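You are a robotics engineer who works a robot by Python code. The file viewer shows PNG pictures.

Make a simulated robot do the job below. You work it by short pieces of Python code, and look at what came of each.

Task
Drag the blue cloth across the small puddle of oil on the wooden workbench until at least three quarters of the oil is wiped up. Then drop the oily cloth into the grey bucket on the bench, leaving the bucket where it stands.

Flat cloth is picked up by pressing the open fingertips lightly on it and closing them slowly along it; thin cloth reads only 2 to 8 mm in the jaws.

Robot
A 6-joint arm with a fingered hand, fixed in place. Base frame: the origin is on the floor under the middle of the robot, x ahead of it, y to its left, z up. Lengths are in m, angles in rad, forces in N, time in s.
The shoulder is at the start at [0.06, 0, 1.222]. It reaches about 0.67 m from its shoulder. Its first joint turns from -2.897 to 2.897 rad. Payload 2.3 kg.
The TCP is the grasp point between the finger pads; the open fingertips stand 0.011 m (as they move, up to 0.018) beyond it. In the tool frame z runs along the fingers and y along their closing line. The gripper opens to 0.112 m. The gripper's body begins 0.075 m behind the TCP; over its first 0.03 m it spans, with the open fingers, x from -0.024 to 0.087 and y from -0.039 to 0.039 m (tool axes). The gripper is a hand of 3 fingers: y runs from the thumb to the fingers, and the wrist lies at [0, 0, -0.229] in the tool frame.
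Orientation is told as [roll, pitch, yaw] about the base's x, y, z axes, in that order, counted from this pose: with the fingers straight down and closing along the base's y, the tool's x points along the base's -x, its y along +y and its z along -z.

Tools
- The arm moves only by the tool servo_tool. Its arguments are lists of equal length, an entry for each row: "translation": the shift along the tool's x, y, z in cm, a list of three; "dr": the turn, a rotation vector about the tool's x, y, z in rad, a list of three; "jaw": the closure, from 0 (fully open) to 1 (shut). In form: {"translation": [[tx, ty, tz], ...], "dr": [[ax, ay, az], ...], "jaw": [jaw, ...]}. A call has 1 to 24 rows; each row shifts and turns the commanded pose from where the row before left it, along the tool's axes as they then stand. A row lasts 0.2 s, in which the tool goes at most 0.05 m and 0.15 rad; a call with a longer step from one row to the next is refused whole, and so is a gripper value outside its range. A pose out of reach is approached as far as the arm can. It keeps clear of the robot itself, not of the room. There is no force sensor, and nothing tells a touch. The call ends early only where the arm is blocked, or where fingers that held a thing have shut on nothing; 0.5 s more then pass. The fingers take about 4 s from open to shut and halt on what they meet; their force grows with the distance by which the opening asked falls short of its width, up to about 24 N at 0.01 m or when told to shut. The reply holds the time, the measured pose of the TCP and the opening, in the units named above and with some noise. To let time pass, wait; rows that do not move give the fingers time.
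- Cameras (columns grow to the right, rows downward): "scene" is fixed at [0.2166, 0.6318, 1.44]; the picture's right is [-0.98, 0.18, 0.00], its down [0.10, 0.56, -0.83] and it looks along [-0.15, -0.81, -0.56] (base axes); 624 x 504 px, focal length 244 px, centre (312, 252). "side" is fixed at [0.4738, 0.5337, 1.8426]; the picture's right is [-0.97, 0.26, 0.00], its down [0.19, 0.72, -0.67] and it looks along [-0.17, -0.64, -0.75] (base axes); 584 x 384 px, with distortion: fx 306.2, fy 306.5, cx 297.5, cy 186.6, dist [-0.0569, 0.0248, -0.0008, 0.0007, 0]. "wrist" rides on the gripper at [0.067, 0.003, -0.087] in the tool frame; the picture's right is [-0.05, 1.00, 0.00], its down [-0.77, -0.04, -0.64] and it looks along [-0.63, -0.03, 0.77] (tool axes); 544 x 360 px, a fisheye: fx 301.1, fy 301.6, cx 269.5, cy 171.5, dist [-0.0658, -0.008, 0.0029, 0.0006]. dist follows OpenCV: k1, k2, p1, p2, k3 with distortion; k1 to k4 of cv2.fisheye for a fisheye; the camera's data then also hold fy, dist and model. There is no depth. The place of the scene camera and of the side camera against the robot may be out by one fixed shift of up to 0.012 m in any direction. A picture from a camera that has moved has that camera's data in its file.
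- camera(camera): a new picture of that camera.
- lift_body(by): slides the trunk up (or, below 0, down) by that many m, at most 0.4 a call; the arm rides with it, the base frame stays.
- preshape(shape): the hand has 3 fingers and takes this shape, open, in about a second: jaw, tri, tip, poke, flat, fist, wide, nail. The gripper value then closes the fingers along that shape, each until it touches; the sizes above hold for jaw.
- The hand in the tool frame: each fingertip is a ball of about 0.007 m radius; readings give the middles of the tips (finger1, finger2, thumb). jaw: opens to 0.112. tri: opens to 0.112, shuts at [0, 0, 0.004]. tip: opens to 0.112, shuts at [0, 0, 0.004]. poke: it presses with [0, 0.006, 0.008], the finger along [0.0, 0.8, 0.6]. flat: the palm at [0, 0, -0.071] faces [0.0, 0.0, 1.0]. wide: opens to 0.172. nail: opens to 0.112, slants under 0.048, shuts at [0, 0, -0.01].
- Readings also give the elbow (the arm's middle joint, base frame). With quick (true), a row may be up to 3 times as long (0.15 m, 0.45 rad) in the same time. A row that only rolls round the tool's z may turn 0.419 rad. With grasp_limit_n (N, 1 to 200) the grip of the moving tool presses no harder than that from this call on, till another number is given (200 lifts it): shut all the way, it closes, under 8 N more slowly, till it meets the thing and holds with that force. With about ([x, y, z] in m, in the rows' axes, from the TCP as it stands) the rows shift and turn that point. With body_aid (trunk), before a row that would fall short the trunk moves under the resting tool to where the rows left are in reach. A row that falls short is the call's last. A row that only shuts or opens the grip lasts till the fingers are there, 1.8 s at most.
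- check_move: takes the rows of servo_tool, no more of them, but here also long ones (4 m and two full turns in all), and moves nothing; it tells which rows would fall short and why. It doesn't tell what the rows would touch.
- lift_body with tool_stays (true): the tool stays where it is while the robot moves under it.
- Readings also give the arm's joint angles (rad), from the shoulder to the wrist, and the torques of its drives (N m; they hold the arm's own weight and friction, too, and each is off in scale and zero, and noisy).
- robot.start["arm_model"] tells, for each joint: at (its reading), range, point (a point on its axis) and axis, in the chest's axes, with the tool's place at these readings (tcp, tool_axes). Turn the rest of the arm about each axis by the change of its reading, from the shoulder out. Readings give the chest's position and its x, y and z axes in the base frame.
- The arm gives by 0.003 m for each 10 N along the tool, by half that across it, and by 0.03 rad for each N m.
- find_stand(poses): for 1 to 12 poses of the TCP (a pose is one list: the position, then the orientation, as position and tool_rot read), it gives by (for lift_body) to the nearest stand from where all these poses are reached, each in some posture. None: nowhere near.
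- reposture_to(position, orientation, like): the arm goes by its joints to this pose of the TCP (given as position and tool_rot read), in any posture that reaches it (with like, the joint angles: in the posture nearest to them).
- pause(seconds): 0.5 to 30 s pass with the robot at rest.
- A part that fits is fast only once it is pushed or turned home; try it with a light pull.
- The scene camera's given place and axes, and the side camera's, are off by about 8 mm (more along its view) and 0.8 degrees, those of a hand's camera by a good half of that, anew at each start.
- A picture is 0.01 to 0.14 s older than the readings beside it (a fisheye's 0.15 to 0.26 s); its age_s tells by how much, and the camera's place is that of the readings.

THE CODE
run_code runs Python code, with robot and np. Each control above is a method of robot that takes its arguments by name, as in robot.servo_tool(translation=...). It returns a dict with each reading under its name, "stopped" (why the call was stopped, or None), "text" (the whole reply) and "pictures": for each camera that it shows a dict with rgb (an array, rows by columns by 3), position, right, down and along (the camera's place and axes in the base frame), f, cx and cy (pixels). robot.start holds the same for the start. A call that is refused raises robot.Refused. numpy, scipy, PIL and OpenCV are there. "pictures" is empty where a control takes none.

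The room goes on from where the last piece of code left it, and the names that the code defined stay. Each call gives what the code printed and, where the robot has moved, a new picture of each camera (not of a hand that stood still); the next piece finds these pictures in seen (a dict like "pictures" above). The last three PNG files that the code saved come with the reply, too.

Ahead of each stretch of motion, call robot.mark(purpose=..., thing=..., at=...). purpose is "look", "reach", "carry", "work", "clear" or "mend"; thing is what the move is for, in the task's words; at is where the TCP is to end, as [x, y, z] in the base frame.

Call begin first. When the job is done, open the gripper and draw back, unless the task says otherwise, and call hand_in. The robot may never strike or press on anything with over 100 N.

Request:
begin()

```text
The code runs in /workdir/runs/start0.
time: 0.0
position: [0.2105, -0.1072, 1.3456]
tool_rot: [-0.002, -0.001, 0.0]
opening: 0.112
shape: jaw
fingertips: [[0.0099, 0.0623, 0.0048], [-0.01, 0.061, 0.0046], [-0.0006, -0.0631, 0.0042]]
joint angles: [0.62, -0.084, 0.0, 1.189, -1.927, -2.773, 2.166]
joint torques: [-0.01, -2.01, 0.03, -2.3, 0.0, -0.02, -0.05]
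elbow: [0.068, -0.006, 1.4524]
trunk travel left (down, up): [-0.577, 0.013]
chest position: [-0.0012, 0.0013, 1.2202]
chest axes: [[1.0, -0.0004, 0.0009], [0.0004, 1.0, -0.0009], [-0.0009, 0.0009, 1.0]]
at 0 s; pictures: scene, wrist, side
```

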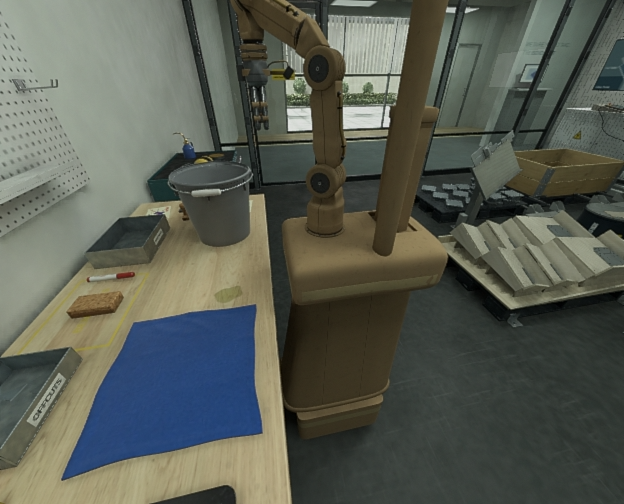

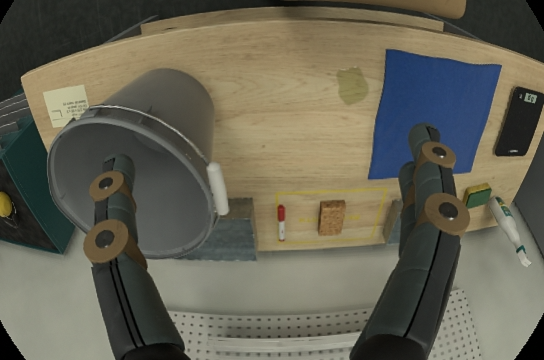

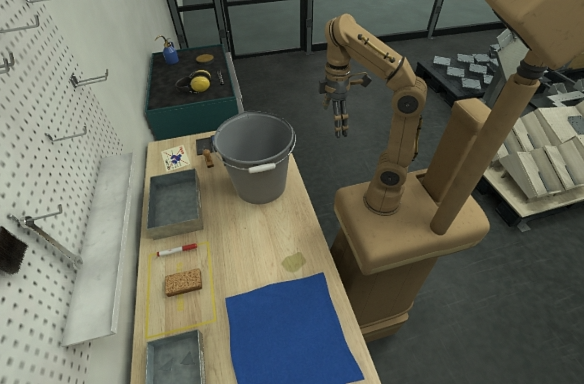

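```python
from PIL import Image
import cv2
S=robot.start
for k,v in S.items():
    if k not in('pictures','text'): print(k,v)
P=S['pictures']
for n,p in P.items():
    print(n,{k:v for k,v in p.items() if k!='rgb'})
    Image.fromarray(p['rgb']).resize((p['rgb'].shape[1]*3,p['rgb'].shape[0]*3),Image.LANCZOS).save(n+'.png')
```

```text
stopped None
time 0.0
position [0.2105, -0.1072, 1.3456]
tool_rot [-0.002, -0.001, 0.0]
opening 0.112
shape jaw
fingertips [[0.0099, 0.0623, 0.0048], [-0.01, 0.061, 0.0046], [-0.0006, -0.0631, 0.0042]]
joint angles [0.62, -0.084, 0.0, 1.189, -1.927, -2.773, 2.166]
joint torques [-0.01, -2.01, 0.03, -2.3, 0.0, -0.02, -0.05]
elbow [0.068, -0.006, 1.4524]
trunk travel left (down, up) [-0.577, 0.013]
chest position [-0.0012, 0.0013, 1.2202]
chest axes [[1.0, -0.0004, 0.0009], [0.0004, 1.0, -0.0009], [-0.0009, 0.0009, 1.0]]
arm_model {'at': [0.61994, -0.08412, 0.0, 1.18805, -1.92737, -2.77368, 2.16543], 'range': [[-2.86234, 2.86234], [-1.46608, 2.05949], [0.0, 0.0], [0.03491, 2.56563], [-2.86234, 2.86234], [-2.86234, 2.86234], [-3.00197, 3.00197]], 'point': [[0.061, -0.001, -0.1412], [0.0611, -0.0011, 0.0], [0.0565, 0.0022, 0.0685], [0.07, -0.0075, 0.2305], [0.1082, -0.0348, 0.2877], [0.2127, -0.1094, 0.3522], [0.2126, -0.1094, 0.2822]], 'axis': [[-0.0009, 0.0009, -1.0], [0.581, 0.8139, 0.0002], [0.0, 0.0, 0.0], [0.581, 0.8139, 0.0002], [0.7273, -0.5192, 0.4489], [0.4847, -0.7172, -0.5007], [-0.0006, 0.0003, -1.0]], 'slides': [False, False, False, False, False, False, False], 'tcp': [0.2125, -0.1093, 0.1234], 'tool_axes': [[-1.0, 0.0001, 0.0006], [0.0001, 1.0, 0.0003], [-0.0006, 0.0003, -1.0]]}
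scene {'position': array([0.2166, 0.6318, 1.44  ]), 'right': array([-0.9834,  0.1813,  0.    ]), 'down': array([ 0.1025,  0.5557, -0.8251]), 'along': array([-0.1496, -0.8114, -0.565 ]), 'f': 244.4, 'cx': 312.0, 'cy': 252.0, 'age_s': 0.086}
wrist {'position': array([ 0.1449, -0.1044,  1.4318]), 'right': array([ 4.640e-02,  9.989e-01, -2.000e-04]), 'down': array([ 0.7707, -0.0358,  0.6362]), 'along': array([ 0.6355, -0.0297, -0.7716]), 'f': 301.1, 'cx': 269.5, 'cy': 171.5, 'fy': 301.6, 'dist': array([-0.0658, -0.008 ,  0.0029,  0.0006]), 'model': 'fisheye', 'age_s': 0.24}
side {'position': array([0.4738, 0.5337, 1.8426]), 'right': array([-0.9654,  0.2606,  0.    ]), 'down': array([ 0.1946,  0.721 , -0.6651]), 'along': array([-0.1733, -0.6421, -0.7468]), 'f': 306.2, 'cx': 297.5, 'cy': 186.6, 'fy': 306.5, 'dist': array([-0.0569,  0.0248, -0.0008,  0.0007,  0.    ]), 'model': 'radial', 'age_s': 0.104}
at 0 s; pictures: scene.png, wrist.png, side.png
```

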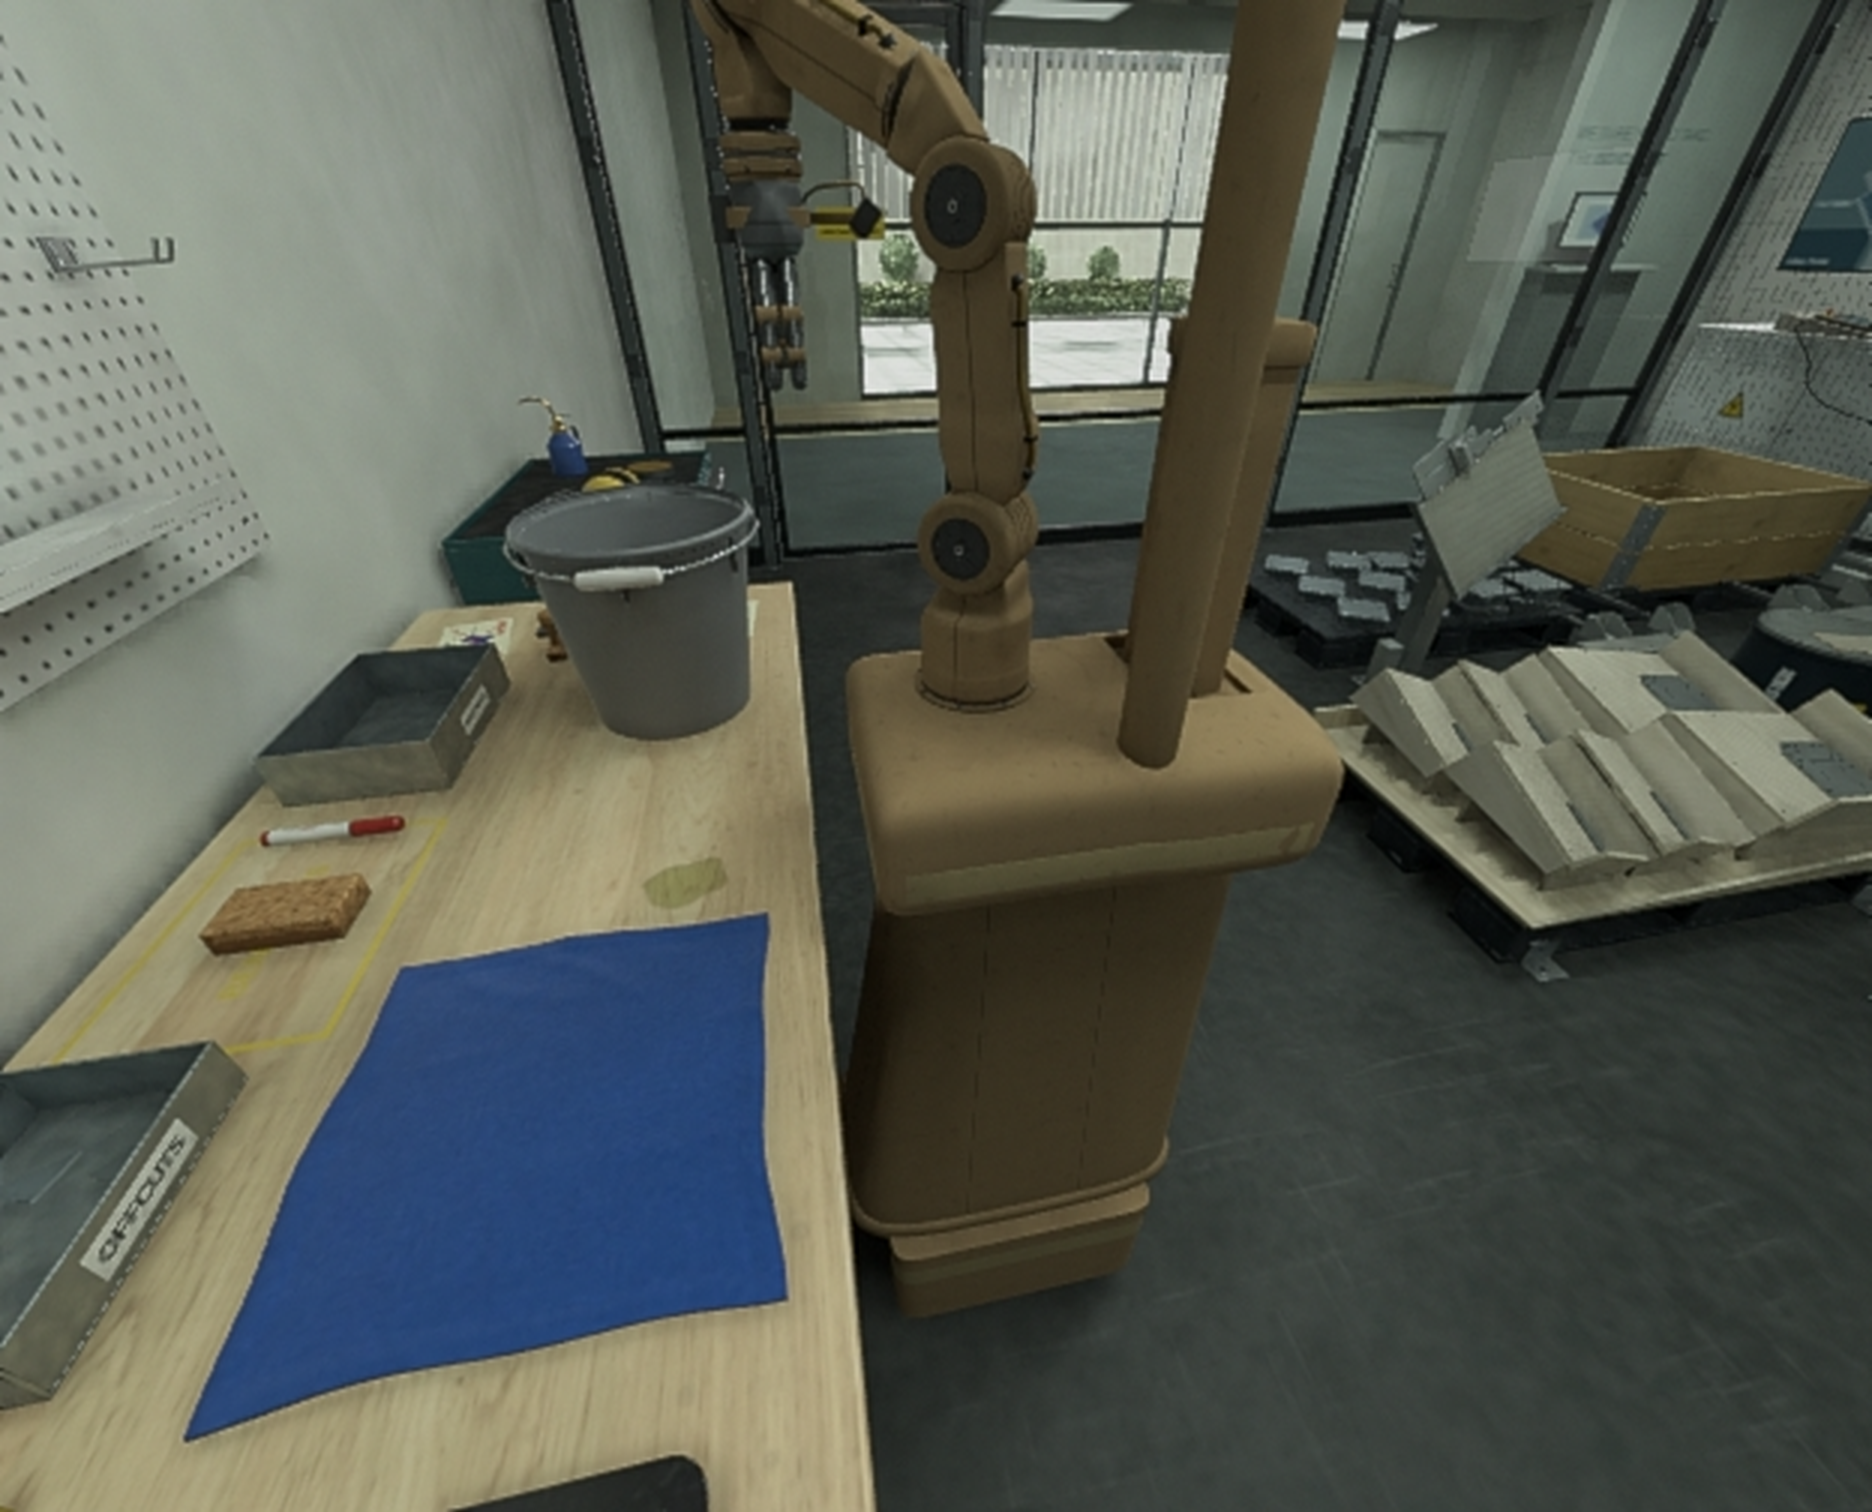

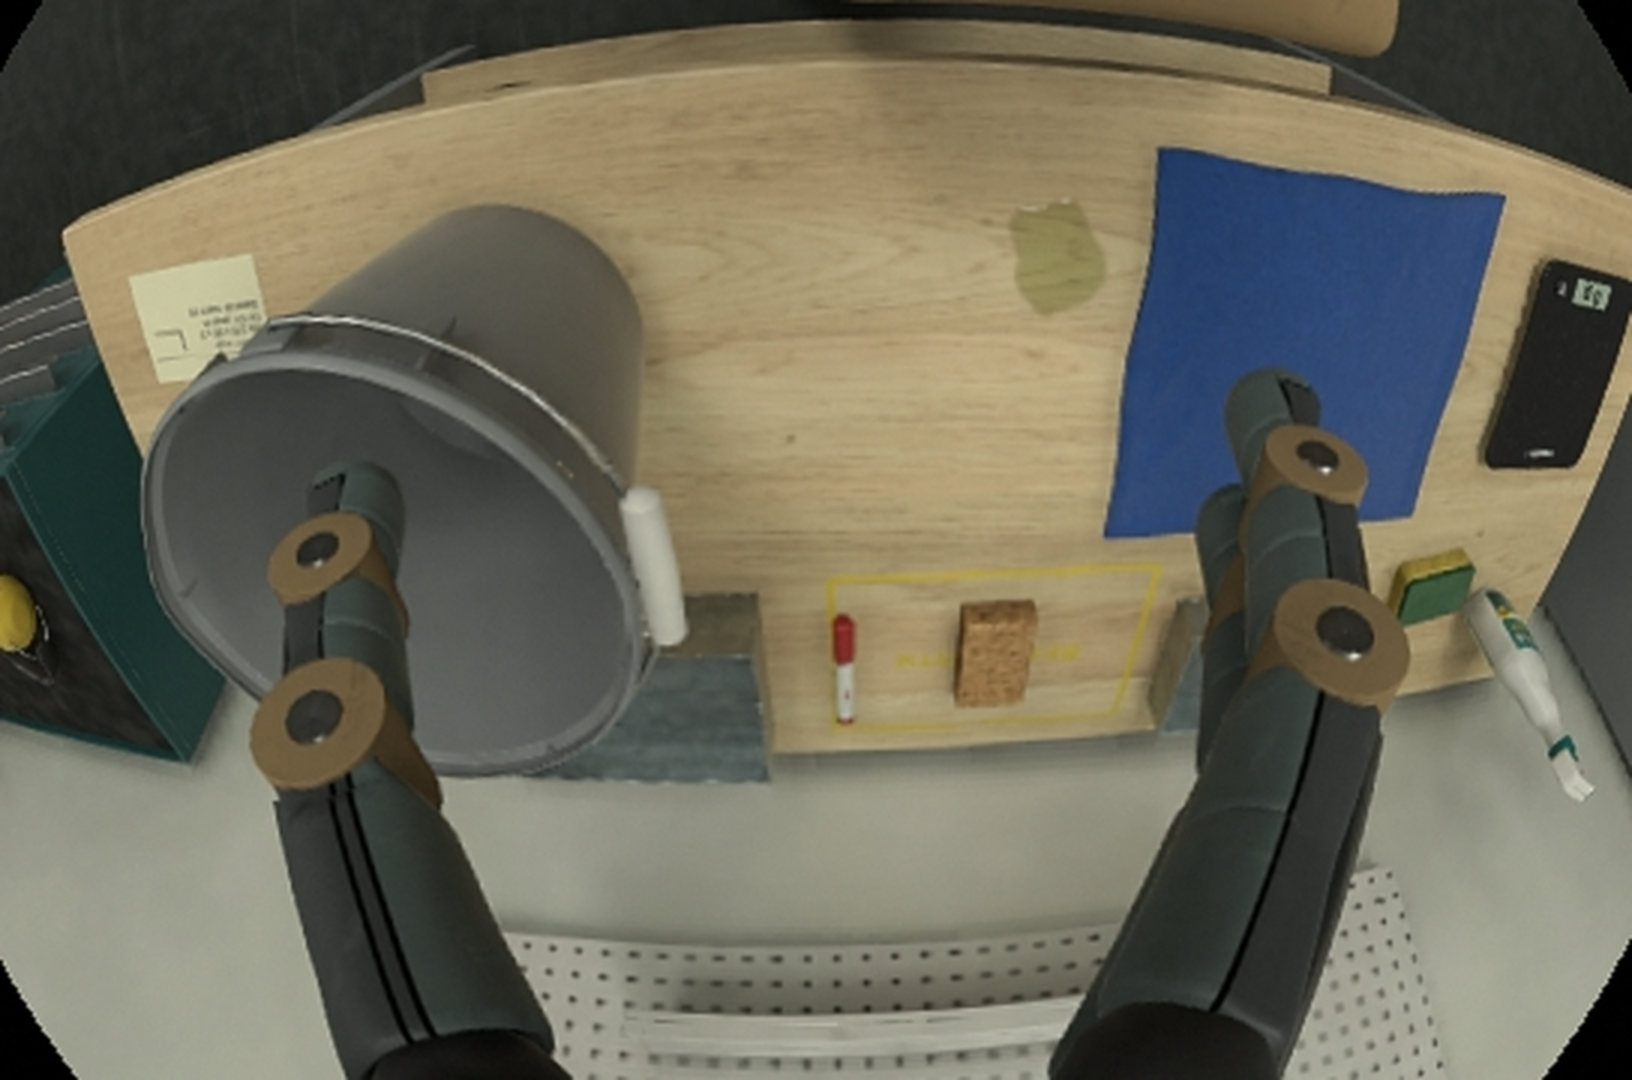

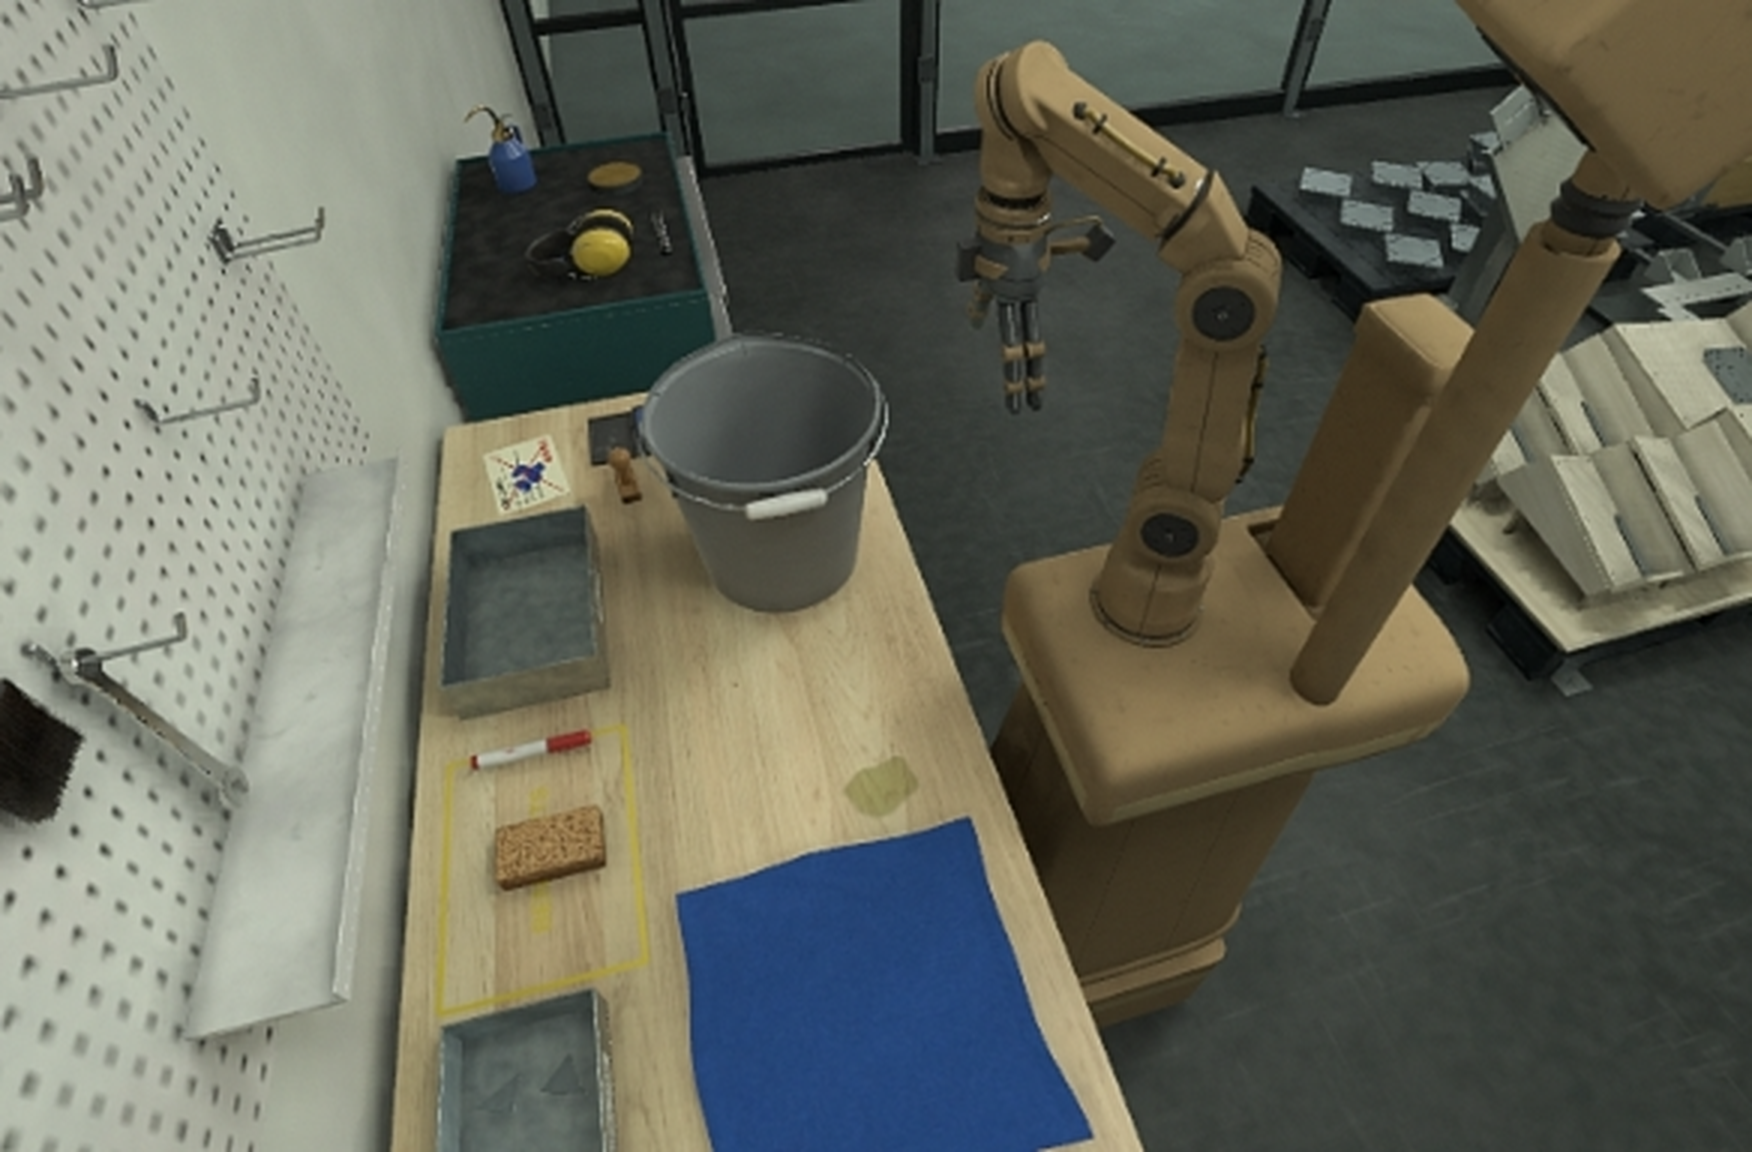

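```python
def ray(p,u,v):
    f=p['f'];fy=p.get('fy',f)
    K=np.array([[f,0,p['cx']],[0,fy,p['cy']],[0,0,1.]])
    pt=np.array([[[u,v]]],float)
    if p.get('model')=='fisheye': x,y=cv2.fisheye.undistortPoints(pt,K,np.array(p['dist'],float))[0,0]
    elif 'dist' in p: x,y=cv2.undistortPoints(pt,K,np.array(p['dist'],float))[0,0]
    else: x,y=(u-p['cx'])/f,(v-p['cy'])/fy
    d=x*np.array(p['right'])+y*np.array(p['down'])+np.array(p['along'])
    return np.array(p['position']),d/np.linalg.norm(d)
def proj(p,X):
    X=np.atleast_2d(X)-p['position']
    c=np.stack([X@p['right'],X@p['down'],X@p['along']],1)
    f=p['f'];fy=p.get('fy',f)
    K=np.array([[f,0,p['cx']],[0,fy,p['cy']],[0,0,1.]])
    if p.get('model')=='fisheye': return cv2.fisheye.projectPoints(c[None],np.zeros(3),np.zeros(3),K,np.array(p['dist'],float))[0][0]
    return cv2.projectPoints(c,np.zeros(3),np.zeros(3),K,np.array(p.get('dist',np.zeros(5)),float))[0][:,0]
def tri(rays):
    A=np.zeros((3,3));b=np.zeros(3)
    for o,d in rays:
        M=np.eye(3)-np.outer(d,d);A+=M;b+=M@o
    X=np.linalg.solve(A,b)
    return X,[round(float(np.linalg.norm(np.cross(X-o,d))),4) for o,d in rays]
def onz(p,u,v,z):
    o,d=ray(p,u,v);return o+d*(z-o[2])/d[2]
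pts={
'c1':dict(scene=(768,913),wrist=(1159,148),side=(970,818)),
'c2':dict(scene=(401,968),wrist=(1104,537),side=(677,893)),
'c3':dict(scene=(787,1300),wrist=(1505,197),side=(1093,1137)),
'c4':dict(scene=(185,1440),wrist=(1413,515)),
'oil':dict(scene=(685,882),wrist=(1056,256),side=(881,786)),
'y1':dict(scene=(443,822),wrist=(830,581),side=(623,728)),
'y2':dict(scene=(327,1036),wrist=(1158,567),side=(645,962)),
'tc':dict(scene=(792,582),wrist=(64,233)),
'knot':dict(wrist=(790,439),side=(735,684)),
'mk':dict(scene=(403,823),wrist=(843,615),side=(591,739)),
'mk2':dict(scene=(262,839),wrist=(846,723),side=(472,763)),
'handle':dict(scene=(619,578),wrist=(655,566),side=(787,503)),
}
np.set_printoptions(precision=4,suppress=True,linewidth=150)
for n,d in pts.items():
    R={c:ray(P[c],uv[0]/3,uv[1]/3) for c,uv in d.items()}
    print(n,*tri(list(R.values())))
    if len(R)==3:
        for a,b in(('scene','wrist'),('side','wrist'),('scene','side')): print('    ',a,b,*tri([R[a],R[b]]))
```

```text
c1 [0.2832 0.1121 0.9121] [0.0034, 0.0081, 0.0111]
     scene wrist [0.2879 0.1072 0.9104] [0.0016, 0.0016]
     side wrist [0.2818 0.1125 0.9085] [0.0095, 0.0095]
     scene side [0.2814 0.1311 0.9359] [0.0021, 0.0021]
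c2 [0.6031 0.1156 0.9111] [0.0063, 0.0071, 0.0104]
     scene wrist [0.6128 0.1122 0.9063] [0.0005, 0.0005]
     side wrist [0.5994 0.1139 0.9112] [0.0082, 0.0082]
     scene side [0.593  0.1325 0.9315] [0.0039, 0.0039]
c3 [0.2733 0.4349 0.9102] [0.0007, 0.009, 0.009]
     scene wrist [0.2779 0.4336 0.9066] [0.0041, 0.0041]
     side wrist [0.2732 0.4342 0.911 ] [0.009, 0.009]
     scene side [0.2702 0.441  0.9294] [0.002, 0.002]
c4 [0.6019 0.4392 0.9051] [0.0027, 0.0027]
oil [0.3656 0.0487 0.9085] [0.0047, 0.006, 0.0095]
     scene wrist [0.3706 0.0445 0.9062] [0.0005, 0.0005]
     side wrist [0.3635 0.0484 0.906 ] [0.0075, 0.0075]
     scene side [0.3627 0.0673 0.9295] [0.0027, 0.0027]
y1 [ 0.6425 -0.104   0.9071] [0.0073, 0.0072, 0.0106]
     scene wrist [ 0.6537 -0.1107  0.9017] [0.0012, 0.0012]
     side wrist [ 0.6382 -0.1052  0.9072] [0.0082, 0.0082]
     scene side [ 0.6319 -0.0796  0.9281] [0.0039, 0.0039]
y2 [0.6427 0.1744 0.9046] [0.0037, 0.0087, 0.0102]
     scene wrist [0.6519 0.1711 0.9006] [0.0018, 0.0018]
     side wrist [0.6403 0.1731 0.9052] [0.0092, 0.0092]
     scene side [0.6317 0.1881 0.9216] [0.0022, 0.0022]
tc [ 0.2405 -0.6947  0.939 ] [0.0023, 0.0023]
knot [ 0.4994 -0.1298  0.9095] [0.0068, 0.0068]
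mk [ 0.6772 -0.0947  0.9151] [0.0079, 0.0063, 0.0101]
     scene wrist [ 0.6865 -0.1011  0.9116] [0.0031, 0.0031]
     side wrist [ 0.6746 -0.0962  0.9111] [0.0073, 0.0073]
     scene side [ 0.6653 -0.0685  0.939 ] [0.002, 0.002]
mk2 [ 0.8138 -0.0935  0.9188] [0.008, 0.0085, 0.0113]
     scene wrist [ 0.8296 -0.1009  0.9126] [0.0004, 0.0004]
     side wrist [ 0.8083 -0.0951  0.9198] [0.0089, 0.0089]
     scene side [ 0.7977 -0.0687  0.9393] [0.0042, 0.0042]
handle [ 0.4066 -0.1787  1.1481] [0.009, 0.0049, 0.008]
     scene wrist [ 0.4129 -0.1849  1.1459] [0.0049, 0.0049]
     side wrist [ 0.4022 -0.1801  1.1453] [0.0045, 0.0045]
     scene side [ 0.4054 -0.1538  1.1626] [0.0037, 0.0037]
at 0 s; pictures: none, as the robot has not moved
```

```python
from scipy.optimize import least_squares
from scipy.spatial.transform import Rotation as Rot
def adj(p,x):
    q=dict(p);R=Rot.from_rotvec(x[3:6]).as_matrix()
    q['position']=np.array(p['position'])+x[:3]
    for k in('right','down','along'): q[k]=R@np.array(p[k])
    return q
def top(p,z,x0=0.15,x1=0.95,y0=-0.6,y1=0.7,res=0.001):
    xs=np.arange(x1,x0,-res);ys=np.arange(y1,y0,-res)
    X,Y=np.meshgrid(xs,ys,indexing='ij')
    uv=proj(p,np.stack([X.ravel(),Y.ravel(),np.full(X.size,z)],1)).reshape(X.shape+(2,)).astype(np.float32)-0.5
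    im=cv2.remap(p['rgb'],uv[...,0],uv[...,1],cv2.INTER_CUBIC)
    return im
def grid(im,x0=0.15,x1=0.95,y0=-0.6,y1=0.7,res=0.001,st=0.1):
    im=im.copy()
    for x in np.arange(np.ceil(x0/st)*st,x1,st):
        r=int(round((x1-x)/res));cv2.line(im,(0,r),(im.shape[1],r),(255,255,255),1);cv2.putText(im,'%.2f'%x,(2,r-2),0,0.45,(255,0,0),1)
    for y in np.arange(np.ceil(y0/st)*st,y1,st):
        c=int(round((y1-y)/res));cv2.line(im,(c,0),(c,im.shape[0]),(255,255,255),1);cv2.putText(im,'%.2f'%y,(c+2,12),0,0.45,(255,0,0),1)
    return im
for n in P: Image.fromarray(grid(top(P[n],0.906))).save('top_'+n+'.png')
# bucket rim fit
rim={'side':[(641,420),(660,378),(700,349),(750,336),(810,343),(860,372),(882,410),(865,452),(820,479),(760,489),(700,483),(658,458)],
'scene':[(506,535),(540,507),(600,490),(670,484),(730,492),(753,512),(720,536),(650,553),(580,559),(525,552)],
'wrist':[(150,490),(175,412),(230,366),(300,354),(400,373),(500,425),(580,500),(630,590),(640,670),(600,740),(520,770),(180,610)]}
def res(x):
    r=[]
    for c,L in rim.items():
        for u,v in L:
            X=onz(P[c],u/3,v/3,x[2]);r.append(np.hypot(*(X[:2]-x[:2]))-x[3])
    return r
o=least_squares(res,[0.42,-0.3,1.16,0.13]);print(o.x,np.round(o.fun,3))
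for c,L in rim.items():
    Xs=np.array([onz(P[c],u/3,v/3,o.x[2]) for u,v in L])
    print(c,least_squares(lambda x:np.hypot(*(Xs[:,:2]-x[:2]).T)-x[2],[0.4,-0.3,0.13]).x)
Rb=np.diag([-1.,1,-1])
def Rt(r): return Rot.from_euler('xyz',r['tool_rot']).as_matrix()@Rb
tips=np.array(S['position'])+np.array(S['fingertips'])@Rt(S).T
for c in P: print(c,proj(P[c],tips)*3)
```

```text
[ 0.4058 -0.3093  1.1791  0.1368] [-0.004 -0.007 -0.004 -0.004 -0.01  -0.008  0.006  0.014  0.012  0.006  0.005 -0.     0.008  0.007  0.016  0.015  0.002 -0.003 -0.001  0.004  0.012
  0.013 -0.003 -0.     0.002  0.001 -0.002 -0.004 -0.008 -0.013 -0.015 -0.015 -0.018 -0.003]
side [ 0.4038 -0.3005  0.1368]
scene [ 0.4123 -0.3114  0.1441]
wrist [ 0.3975 -0.3131  0.1284]
scene [[806.9321 399.1423]
 [782.5156 399.3082]
 [790.8533 377.5828]]
wrist [[1281.0264  383.4231]
 [1241.2148  502.8799]
 [ 360.9611  485.5737]]
side [[1022.9612  401.9894]
 [1000.8008  404.6173]
 [ 966.1974  322.7915]]
at 0 s; pictures: top_scene.png, top_wrist.png, top_side.png
```

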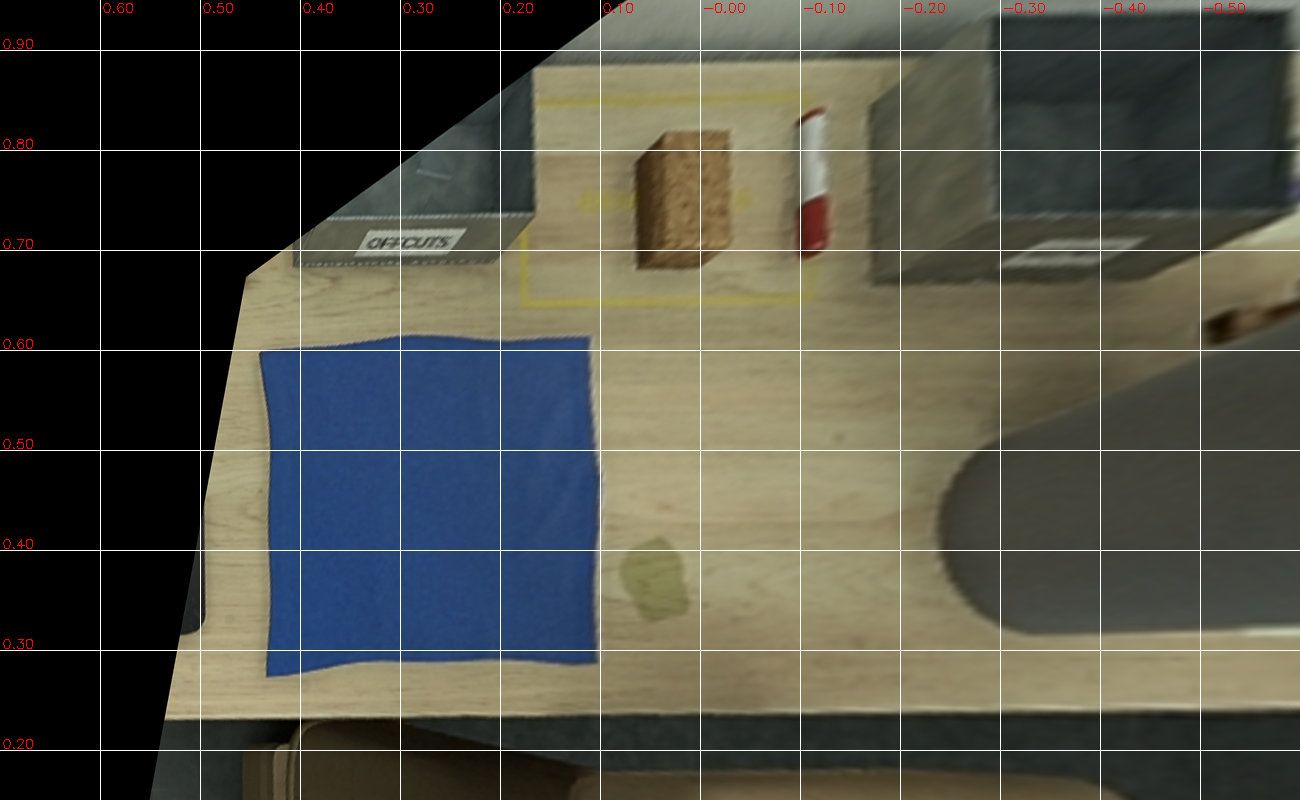

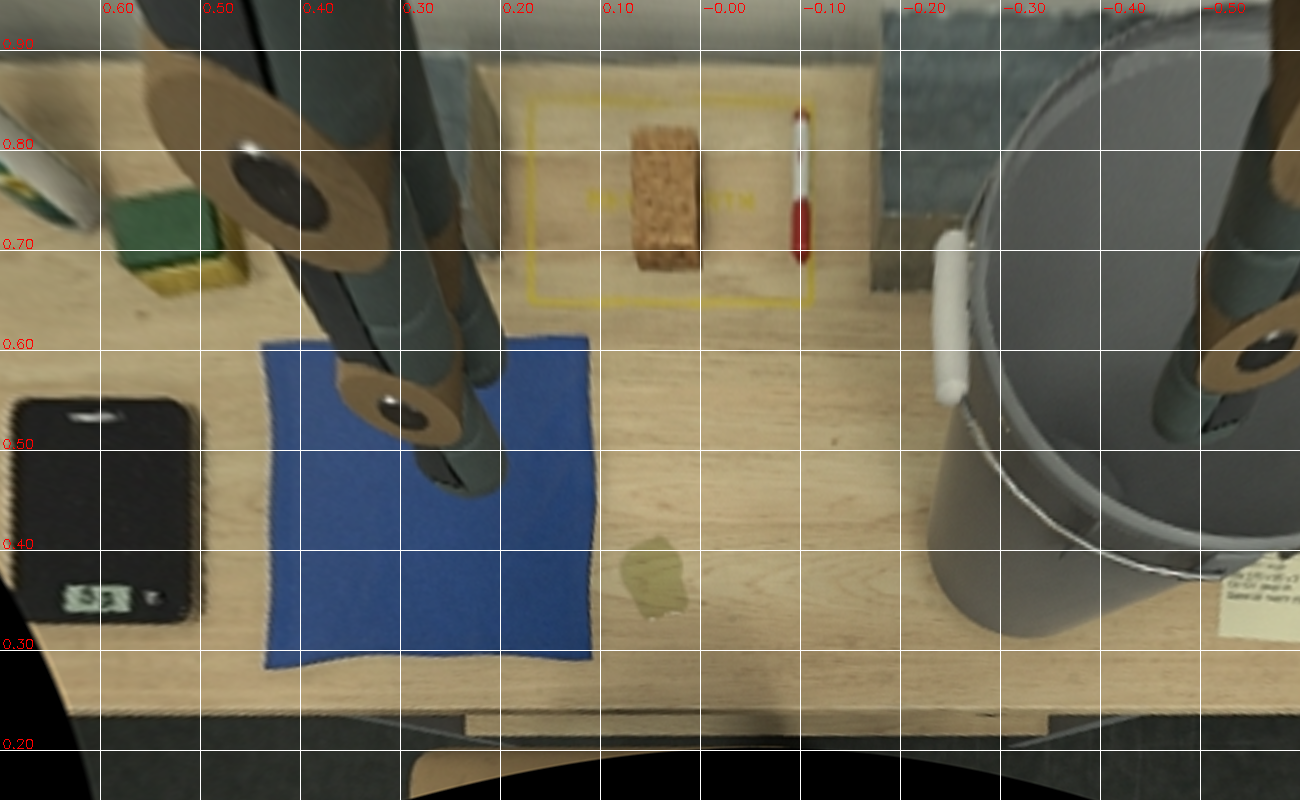

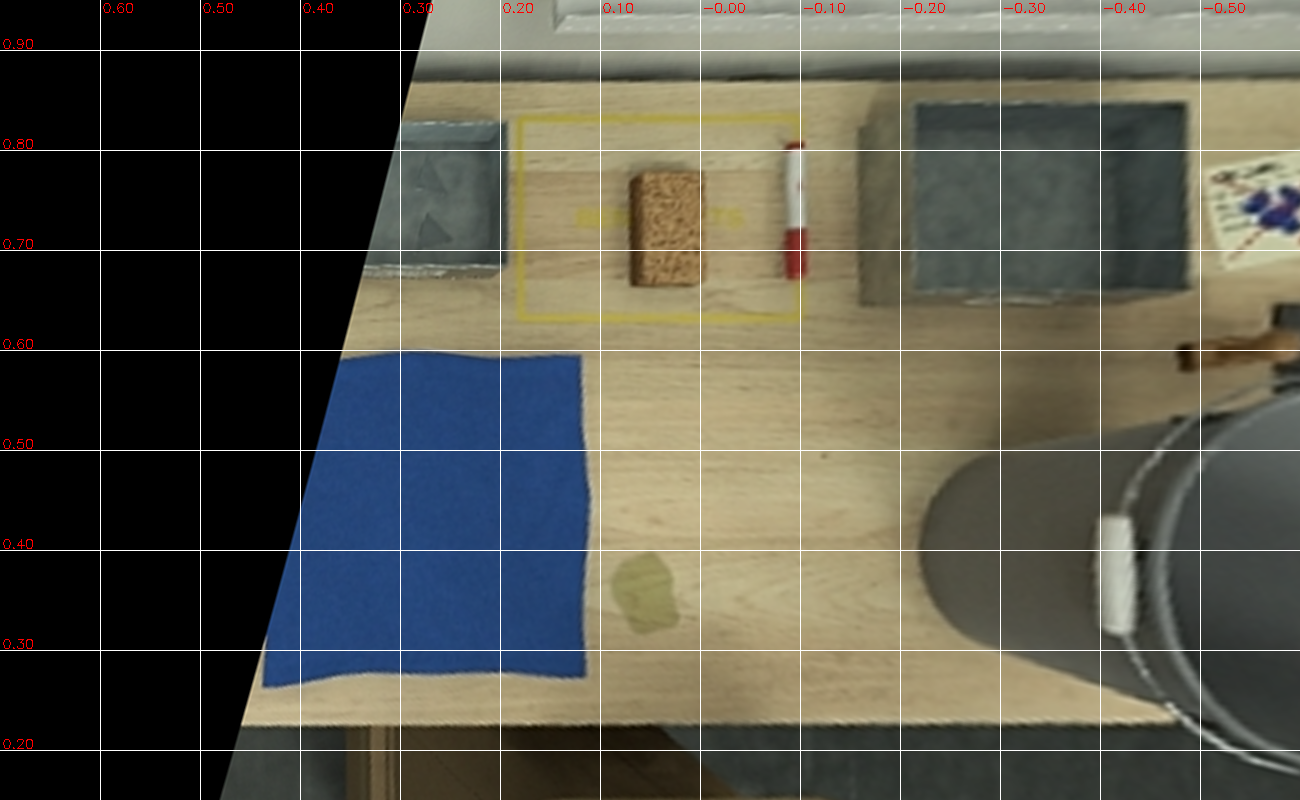

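```python
from scipy.spatial.transform import Slerp
cmd={'p':np.array(S['position']),'R':Rt(S),'jaw':0.0}
def Rof(yaw=0.,tilt=0.):
    return Rot.from_euler('z',yaw).as_matrix()@Rot.from_euler('y',-tilt).as_matrix()@Rb
def rows(poses,p=None,R=None):
    p=cmd['p'] if p is None else p;R=cmd['R'] if R is None else R
    T=[];D=[];J=[]
    for q,Q,j in poses:
        T.append((R.T@(np.array(q)-p)*100).tolist());D.append(Rot.from_matrix(R.T@Q).as_rotvec().tolist());J.append(float(j))
        p,R=np.array(q),Q
    return dict(translation=T,dr=D,jaw=J)
def ease(n,a=3):
    v=np.minimum(1,np.minimum((np.arange(n)+.7)/a,(n-np.arange(n)-.3)/a));return np.cumsum(v)/v.sum()
def bez(ctrl,ss):
    ctrl=np.array(ctrl,float);t=np.linspace(0,1,400)
    from math import comb
    n=len(ctrl)-1
    C=sum(comb(n,i)*((1-t)**(n-i)*t**i)[:,None]*ctrl[i] for i in range(n+1))
    L=np.r_[0,np.cumsum(np.linalg.norm(np.diff(C[:,:3],axis=0),axis=1))];L/=L[-1]
    return np.stack([np.interp(ss,L,C[:,k]) for k in range(C.shape[1])],1)
log=[]
def show(r):
    for k in('stopped','time','position','tool_rot','opening','fingertips','joint angles','joint torques','chest position'): print(k,r.get(k))
def go(poses,**kw):
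    r=robot.servo_tool(**rows(poses),**kw)
    cmd['p'],cmd['R'],cmd['jaw']=np.array(poses[-1][0]),poses[-1][1],poses[-1][2]
    log.append((dict(cmd),r));show(r);print('cmd',cmd['p'],'err',np.array(r['position'])-cmd['p'])
    return r
route=[([0.395,0.245,0.98],Rof(),0.2),([0.395,0.245,0.915],Rof(),0.2),([0.37,0.045,0.917],Rof(),1),([0.36,-0.06,0.917],Rof(),1),
([0.38,0.0,1.2],Rof(0,0.4),1),([0.42,-0.05,1.48],Rof(-0.2,1.15),1),([0.405,-0.32,1.48],Rof(-0.75,1.25),1),([0.405,-0.32,1.22],Rof(-0.75,0.5),1)]
print(robot.check_move(**rows(route))['text'])
```

```text
would fall short: row 3, 4, 5, 6, 7 (row 3: joint 4 at its end (1 is at the shoulder); short by 0.173 m and 0.017 rad; another posture of the arm reaches the last pose; with body_aid the robot looks for a place from which the rows are in reach)
fingertips at the last pose, as now bent (base frame): [[0.443, -0.271, 1.21], [0.456, -0.283, 1.22], [0.364, -0.368, 1.216]]
at 0 s; pictures: scene, wrist, side
```

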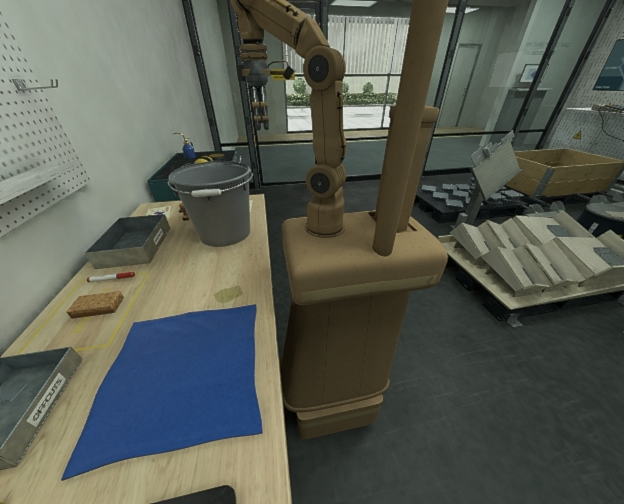

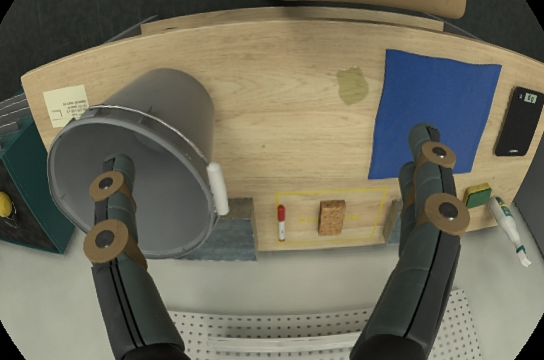

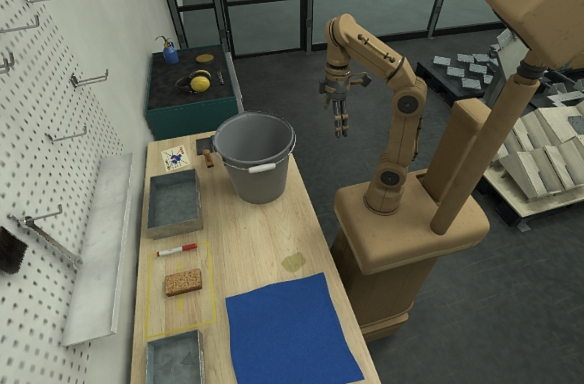

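```python
M=S['arm_model'];q0=np.array(M['at']);rng=np.array(M['range']);PT=np.array(M['point']);AX=np.array(M['axis'])
chest=np.array([0,0,1.222]);chest=np.array(S['position'])-np.array(M['tcp'])
idx=[0,1,3,4,5,6]
def fk(q,pts=False):
    R=np.eye(3);t=np.zeros(3);out=[]
    for i in idx:
        out.append(R@PT[i]+t+chest)
        a=AX[i]/np.linalg.norm(AX[i]);Ri=Rot.from_rotvec(a*(q[i]-q0[i])).as_matrix()
        t=t+R@(PT[i]-Ri@PT[i]);R=R@Ri
    p=R@np.array(M['tcp'])+t+chest;Q=R@np.array(M['tool_axes']).T
    return (p,Q,out) if pts else (p,Q)
def ik(p,R,q):
    def f(x):
        qq=q.copy();qq[idx]=x;a,B=fk(qq)
        return np.r_[a-p,0.3*Rot.from_matrix(B@R.T).as_rotvec(),1e-4*(x-q[idx])]
    o=least_squares(f,q[idx]);qq=q.copy();qq[idx]=o.x
    return qq,np.linalg.norm(o.fun[:6])
def trace(route,q=None,p=None,R=None,n=8,every=4):
    q=q0.copy() if q is None else np.array(q,float);p=cmd['p'] if p is None else p;R=cmd['R'] if R is None else R
    for k,(p2,R2,_) in enumerate(route):
        sl=Slerp([0,1],Rot.from_matrix([R,R2]))
        for i in range(1,n+1):
            pp=p+(np.array(p2)-p)*i/n
            q,e=ik(pp,sl(i/n).as_matrix(),q)
            if i%every==0: print(k,np.round(pp,3),np.round(q,2),'err %.4f'%e,'margin %.2f'%np.min(np.minimum(q-rng[:,0],rng[:,1]-q)[idx]))
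        p,R=np.array(p2),R2
    return q
trace(route)
```

```text
0 [0.303 0.069 1.163] [-0.27  0.07  0.    1.9  -2.76 -1.37  2.23] err 0.0000 margin 0.11
0 [0.395 0.245 0.98 ] [-0.63  1.13  0.    1.   -2.81 -1.2   2.53] err 0.0000 margin 0.05
1 [0.395 0.245 0.948] [-0.63  1.22  0.    0.97 -2.84 -1.12  2.5 ] err 0.0000 margin 0.02
1 [0.395 0.245 0.915] [-0.63  1.33  0.    0.9  -2.85 -1.07  2.49] err 0.0000 margin 0.01
2 [0.382 0.145 0.916] [-0.42  1.07  0.    1.51 -2.97 -0.66  2.16] err 0.0000 margin -0.11
2 [0.37  0.045 0.917] [-0.14  0.96  0.    1.78 -3.03 -0.46  1.83] err 0.0000 margin -0.17
3 [ 0.365 -0.008  0.917] [ 0.03  0.94  0.    1.83 -3.04 -0.42  1.65] err 0.0000 margin -0.17
3 [ 0.36  -0.06   0.917] [ 0.2   0.94  0.    1.83 -3.04 -0.43  1.48] err 0.0000 margin -0.17
4 [ 0.37  -0.03   1.058] [ 0.12  0.36  0.    2.09 -2.95 -0.58  1.56] err 0.0000 margin -0.09
4 [0.38 0.   1.2 ] [ 0.   -0.03  0.    1.94 -2.88 -0.98  1.83] err 0.0000 margin -0.02
5 [ 0.4   -0.025  1.34 ] [ 0.04 -0.24  0.    1.71 -2.93 -1.06  1.93] err 0.0000 margin -0.07
5 [ 0.42 -0.05  1.48] [ 0.06 -0.21  0.    1.32 -3.03 -1.05  2.01] err 0.0000 margin -0.16
6 [ 0.412 -0.185  1.48 ] [ 0.49 -0.12  0.    1.29 -2.89 -0.9   1.78] err 0.0000 margin -0.02
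6 [ 0.405 -0.32   1.48 ] [ 0.75  0.19  0.    0.98 -2.93 -0.85  1.8 ] err 0.0000 margin -0.06
7 [ 0.405 -0.32   1.35 ] [ 0.75  0.28  0.    1.13 -2.88 -1.    1.84] err 0.0000 margin -0.02
7 [ 0.405 -0.32   1.22 ] [ 0.75  0.58  0.    1.02 -2.81 -1.22  1.91] err 0.0000 margin 0.06
at 0 s; pictures: none, as the robot has not moved
```

```python
pg=np.array([0.40,0.245,1.0])
qB,e=ik(pg,Rof(),np.array([-0.63,1.13,0,1.0,-0.33,1.2,-1.2]));print(qB,e)
a=cmd['p'];u=(pg-a)/np.linalg.norm(pg-a)
for s in np.linspace(0,1,11):
    p,Q=fk(q0+(qB-q0)*s);print(round(s,1),p,Q[:,2],'off %.3f'%np.linalg.norm(np.cross(p-a,u)))
trace(route[1:],qB,pg,Rof())
print('lean variants')
for lean in(-0.2,0.2):
    L=Rot.from_euler('x',lean).as_matrix()
    r2=route[:2]+[(p,R@L,j) for p,R,j in route[2:]]
    print(lean,(Rof()@L)[:,2]);trace(r2)
```

```text
[-0.6213  1.1009  0.      0.9458 -0.3612  1.2891 -1.3083] 2.69711552258928e-08
0.0 [ 0.2105 -0.1072  1.3456] [-0.0006  0.0003 -1.    ] off 0.000
0.1 [ 0.313  -0.0204  1.3499] [ 0.2486  0.3728 -0.894 ] off 0.098
0.2 [0.395  0.0601 1.3892] [ 0.4109  0.6711 -0.6171] off 0.204
0.3 [0.4641 0.1129 1.4402] [ 0.53    0.8032 -0.2719] off 0.301
0.4 [0.5294 0.1337 1.4742] [0.6563 0.7543 0.0144] off 0.374
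0.5 [0.592  0.1339 1.467 ] [0.8031 0.5804 0.1344] off 0.413
0.6 [0.6404 0.1318 1.4081] [0.9281 0.37   0.0411] off 0.414
0.7 [0.6554 0.1421 1.3053] [ 0.9522  0.1968 -0.2335] off 0.371
0.8 [0.6201 0.169  1.1824] [ 0.8045  0.0898 -0.5871] off 0.281
0.9 [0.5304 0.2065 1.0712] [ 0.4679  0.0348 -0.8831] off 0.151
1.0 [0.4   0.245 1.   ] [ 0. -0. -1.] off 0.000
0 [0.398 0.245 0.958] [-0.62  1.2   0.    0.95 -0.32  1.16 -1.26] err 0.0000 margin 0.86
0 [0.395 0.245 0.915] [-0.63  1.33  0.    0.9  -0.29  1.07 -1.23] err 0.0000 margin 0.73
1 [0.382 0.145 0.916] [-0.42  1.07  0.    1.51 -0.17  0.66 -1.32] err 0.0000 margin 0.99
1 [0.37  0.045 0.917] [-0.14  0.96  0.    1.79 -0.12  0.46 -1.54] err 0.0000 margin 0.78
2 [ 0.365 -0.008  0.917] [ 0.03  0.94  0.    1.84 -0.11  0.42 -1.7 ] err 0.0000 margin 0.73
2 [ 0.36  -0.06   0.917] [ 0.2   0.94  0.    1.83 -0.11  0.43 -1.88] err 0.0000 margin 0.74
3 [ 0.37  -0.03   1.058] [ 0.12  0.36  0.    2.09 -0.1   0.58 -1.87] err 0.0000 margin 0.48
3 [0.38 0.   1.2 ] [ 0.   -0.03  0.    1.94 -0.26  0.98 -1.83] err 0.0000 margin 0.63
4 [ 0.4   -0.025  1.34 ] [ 0.04 -0.24  0.    1.71 -0.36  1.06 -1.78] err 0.0000 margin 0.86
4 [ 0.42 -0.05  1.48] [ 0.06 -0.21  0.    1.32 -0.45  1.05 -1.69] err 0.0000 margin 1.24
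5 [ 0.412 -0.185  1.48 ] [ 0.49 -0.12  0.    1.29 -0.22  0.9  -1.83] err 0.0000 margin 1.17
5 [ 0.405 -0.32   1.48 ] [ 0.75  0.19  0.    0.98 -0.23  0.84 -1.79] err 0.0000 margin 0.94
6 [ 0.405 -0.32   1.35 ] [ 0.75  0.28  0.    1.13 -0.27  1.   -1.83] err 0.0000 margin 1.10
6 [ 0.405 -0.32   1.22 ] [ 0.75  0.58  0.    1.03 -0.34  1.22 -1.9 ] err 0.0000 margin 0.99
lean variants
-0.2 [ 0.      0.1987 -0.9801]
0 [0.303 0.069 1.163] [-0.27  0.07  0.    1.9  -2.76 -1.37  2.23] err 0.0000 margin 0.11
0 [0.395 0.245 0.98 ] [-0.63  1.13  0.    1.   -2.81 -1.2   2.53] err 0.0000 margin 0.05
1 [0.395 0.245 0.948] [-0.63  1.22  0.    0.97 -2.84 -1.12  2.5 ] err 0.0000 margin 0.02
1 [0.395 0.245 0.915] [-0.63  1.33  0.    0.9  -2.85 -1.07  2.49] err 0.0000 margin 0.01
2 [0.382 0.145 0.916] [-0.36  1.04  0.    1.57 -2.8  -0.58  1.91] err 0.0000 margin 0.06
2 [0.37  0.045 0.917] [ 0.01  0.97  0.    1.8  -2.51 -0.49  1.23] err 0.0000 margin 0.35
3 [ 0.365 -0.008  0.917] [ 0.17  0.97  0.    1.8  -2.55 -0.52  1.1 ] err 0.0000 margin 0.32
3 [ 0.36  -0.06   0.917] [ 0.34  0.99  0.    1.74 -2.6  -0.59  1.03] err 0.0000 margin 0.26
4 [ 0.37  -0.03   1.058] [ 0.28  0.41  0.    2.03 -2.52 -0.71  1.1 ] err 0.0000 margin 0.34
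4 [0.38 0.   1.2 ] [ 0.2  -0.    0.    1.92 -2.51 -1.05  1.44] err 0.0000 margin 0.35
5 [ 0.4   -0.025  1.34 ] [ 0.28 -0.22  0.    1.7  -2.45 -1.12  1.5 ] err 0.0000 margin 0.41
5 [ 0.42 -0.05  1.48] [ 0.35 -0.2   0.    1.32 -2.43 -1.09  1.54] err 0.0000 margin 0.44
6 [ 0.412 -0.185  1.48 ] [ 0.73 -0.08  0.    1.25 -2.3  -1.03  1.36] err 0.0000 margin 0.57
6 [ 0.405 -0.32   1.48 ] [ 0.92  0.23  0.    0.92 -2.38 -0.96  1.41] err 0.0000 margin 0.48
7 [ 0.405 -0.32   1.35 ] [ 0.9   0.31  0.    1.1  -2.45 -1.08  1.51] err 0.0000 margin 0.41
7 [ 0.405 -0.32   1.22 ] [ 0.87  0.61  0.    0.99 -2.49 -1.28  1.68] err 0.0000 margin 0.37
0.2 [ 0.     -0.1987 -0.9801]
0 [0.303 0.069 1.163] [-0.27  0.07  0.    1.9  -2.76 -1.37  2.23] err 0.0000 margin 0.11
0 [0.395 0.245 0.98 ] [-0.63  1.13  0.    1.   -2.81 -1.2   2.53] err 0.0000 margin 0.05
1 [0.395 0.245 0.948] [-0.63  1.22  0.    0.97 -2.84 -1.12  2.5 ] err 0.0000 margin 0.02
1 [0.395 0.245 0.915] [-0.63  1.33  0.    0.9  -2.85 -1.07  2.49] err 0.0000 margin 0.01
2 [0.382 0.145 0.916] [-0.48  1.1   0.    1.43 -3.09 -0.77  2.37] err 0.0000 margin -0.22
2 [0.37  0.045 0.917] [-0.28  1.    0.    1.72 -3.39 -0.6   2.36] err 0.0000 margin -0.52
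3 [ 0.365 -0.008  0.917] [-0.12  0.96  0.    1.81 -3.51 -0.5   2.27] err 0.0000 margin -0.64
3 [ 0.36  -0.06   0.917] [ 0.05  0.95  0.    1.86 -3.6  -0.44  2.16] err 0.0000 margin -0.74
4 [ 0.37  -0.03   1.058] [-0.05  0.37  0.    2.09 -3.42 -0.61  2.16] err 0.0000 margin -0.55
4 [0.38 0.   1.2 ] [-0.19 -0.    0.    1.93 -3.21 -1.04  2.26] err 0.0000 margin -0.35
5 [ 0.4   -0.025  1.34 ] [-0.2  -0.2   0.    1.69 -3.32 -1.18  2.4 ] err 0.0000 margin -0.46
5 [ 0.42 -0.05  1.48] [-0.2  -0.15  0.    1.27 -3.46 -1.23  2.47] err 0.0000 margin -0.60
6 [ 0.412 -0.185  1.48 ] [ 0.26 -0.08  0.    1.26 -3.42 -1.01  2.29] err 0.0000 margin -0.56
6 [ 0.405 -0.32   1.48 ] [ 0.57  0.23  0.    0.92 -3.4  -0.96  2.25] err 0.0000 margin -0.54
7 [ 0.405 -0.32   1.35 ] [ 0.6   0.31  0.    1.09 -3.25 -1.08  2.22] err 0.0000 margin -0.39
7 [ 0.405 -0.32   1.22 ] [ 0.62  0.61  0.    0.99 -3.08 -1.28  2.18] err 0.0000 margin -0.22
at 0 s; pictures: none, as the robot has not moved
```

```python
G=np.array([0.405,0.25])
ss=ease(17,4)
path=bez([cmd['p'],[0.385,0.215,1.17],[G[0],G[1],0.98]],ss)
poses=[(p,Rof(),0.2*min(1,s*1.3)) for p,s in zip(path,ss)]
rw=rows(poses);print(np.linalg.norm(rw['translation'],axis=1).max())
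c=robot.check_move(**rows(poses+[([G[0],G[1],0.91],Rof(),0.2)]))['text'];print(c)
if 'would fall short' not in c:
    robot.mark(purpose='reach',thing='blue cloth',at=[0.405,0.25,0.92])
    r=go(poses)
```

```text
4.209172269660517
every row is in reach
fingertips at the last pose, as now bent (base frame): [[0.396, 0.312, 0.905], [0.416, 0.312, 0.905], [0.405, 0.187, 0.906]]
stopped None
time 4.4
position [0.406, 0.2507, 0.9784]
tool_rot [0.003, 0.003, -0.002]
opening 0.0893
fingertips [[0.0099, 0.0509, 0.0055], [-0.0102, 0.0518, 0.0062], [0.0008, -0.0534, 0.0042]]
joint angles [-0.621, 1.201, 0.0, 0.841, -2.775, -1.297, 2.553]
joint torques [0.14, -7.88, 0.03, -2.55, 0.0, 0.06, -0.05]
chest position [0.0002, 0.0023, 1.2208]
cmd [0.405 0.25  0.98 ] err [ 0.001   0.0007 -0.0016]
at 4 s; pictures: scene, wrist, side
```

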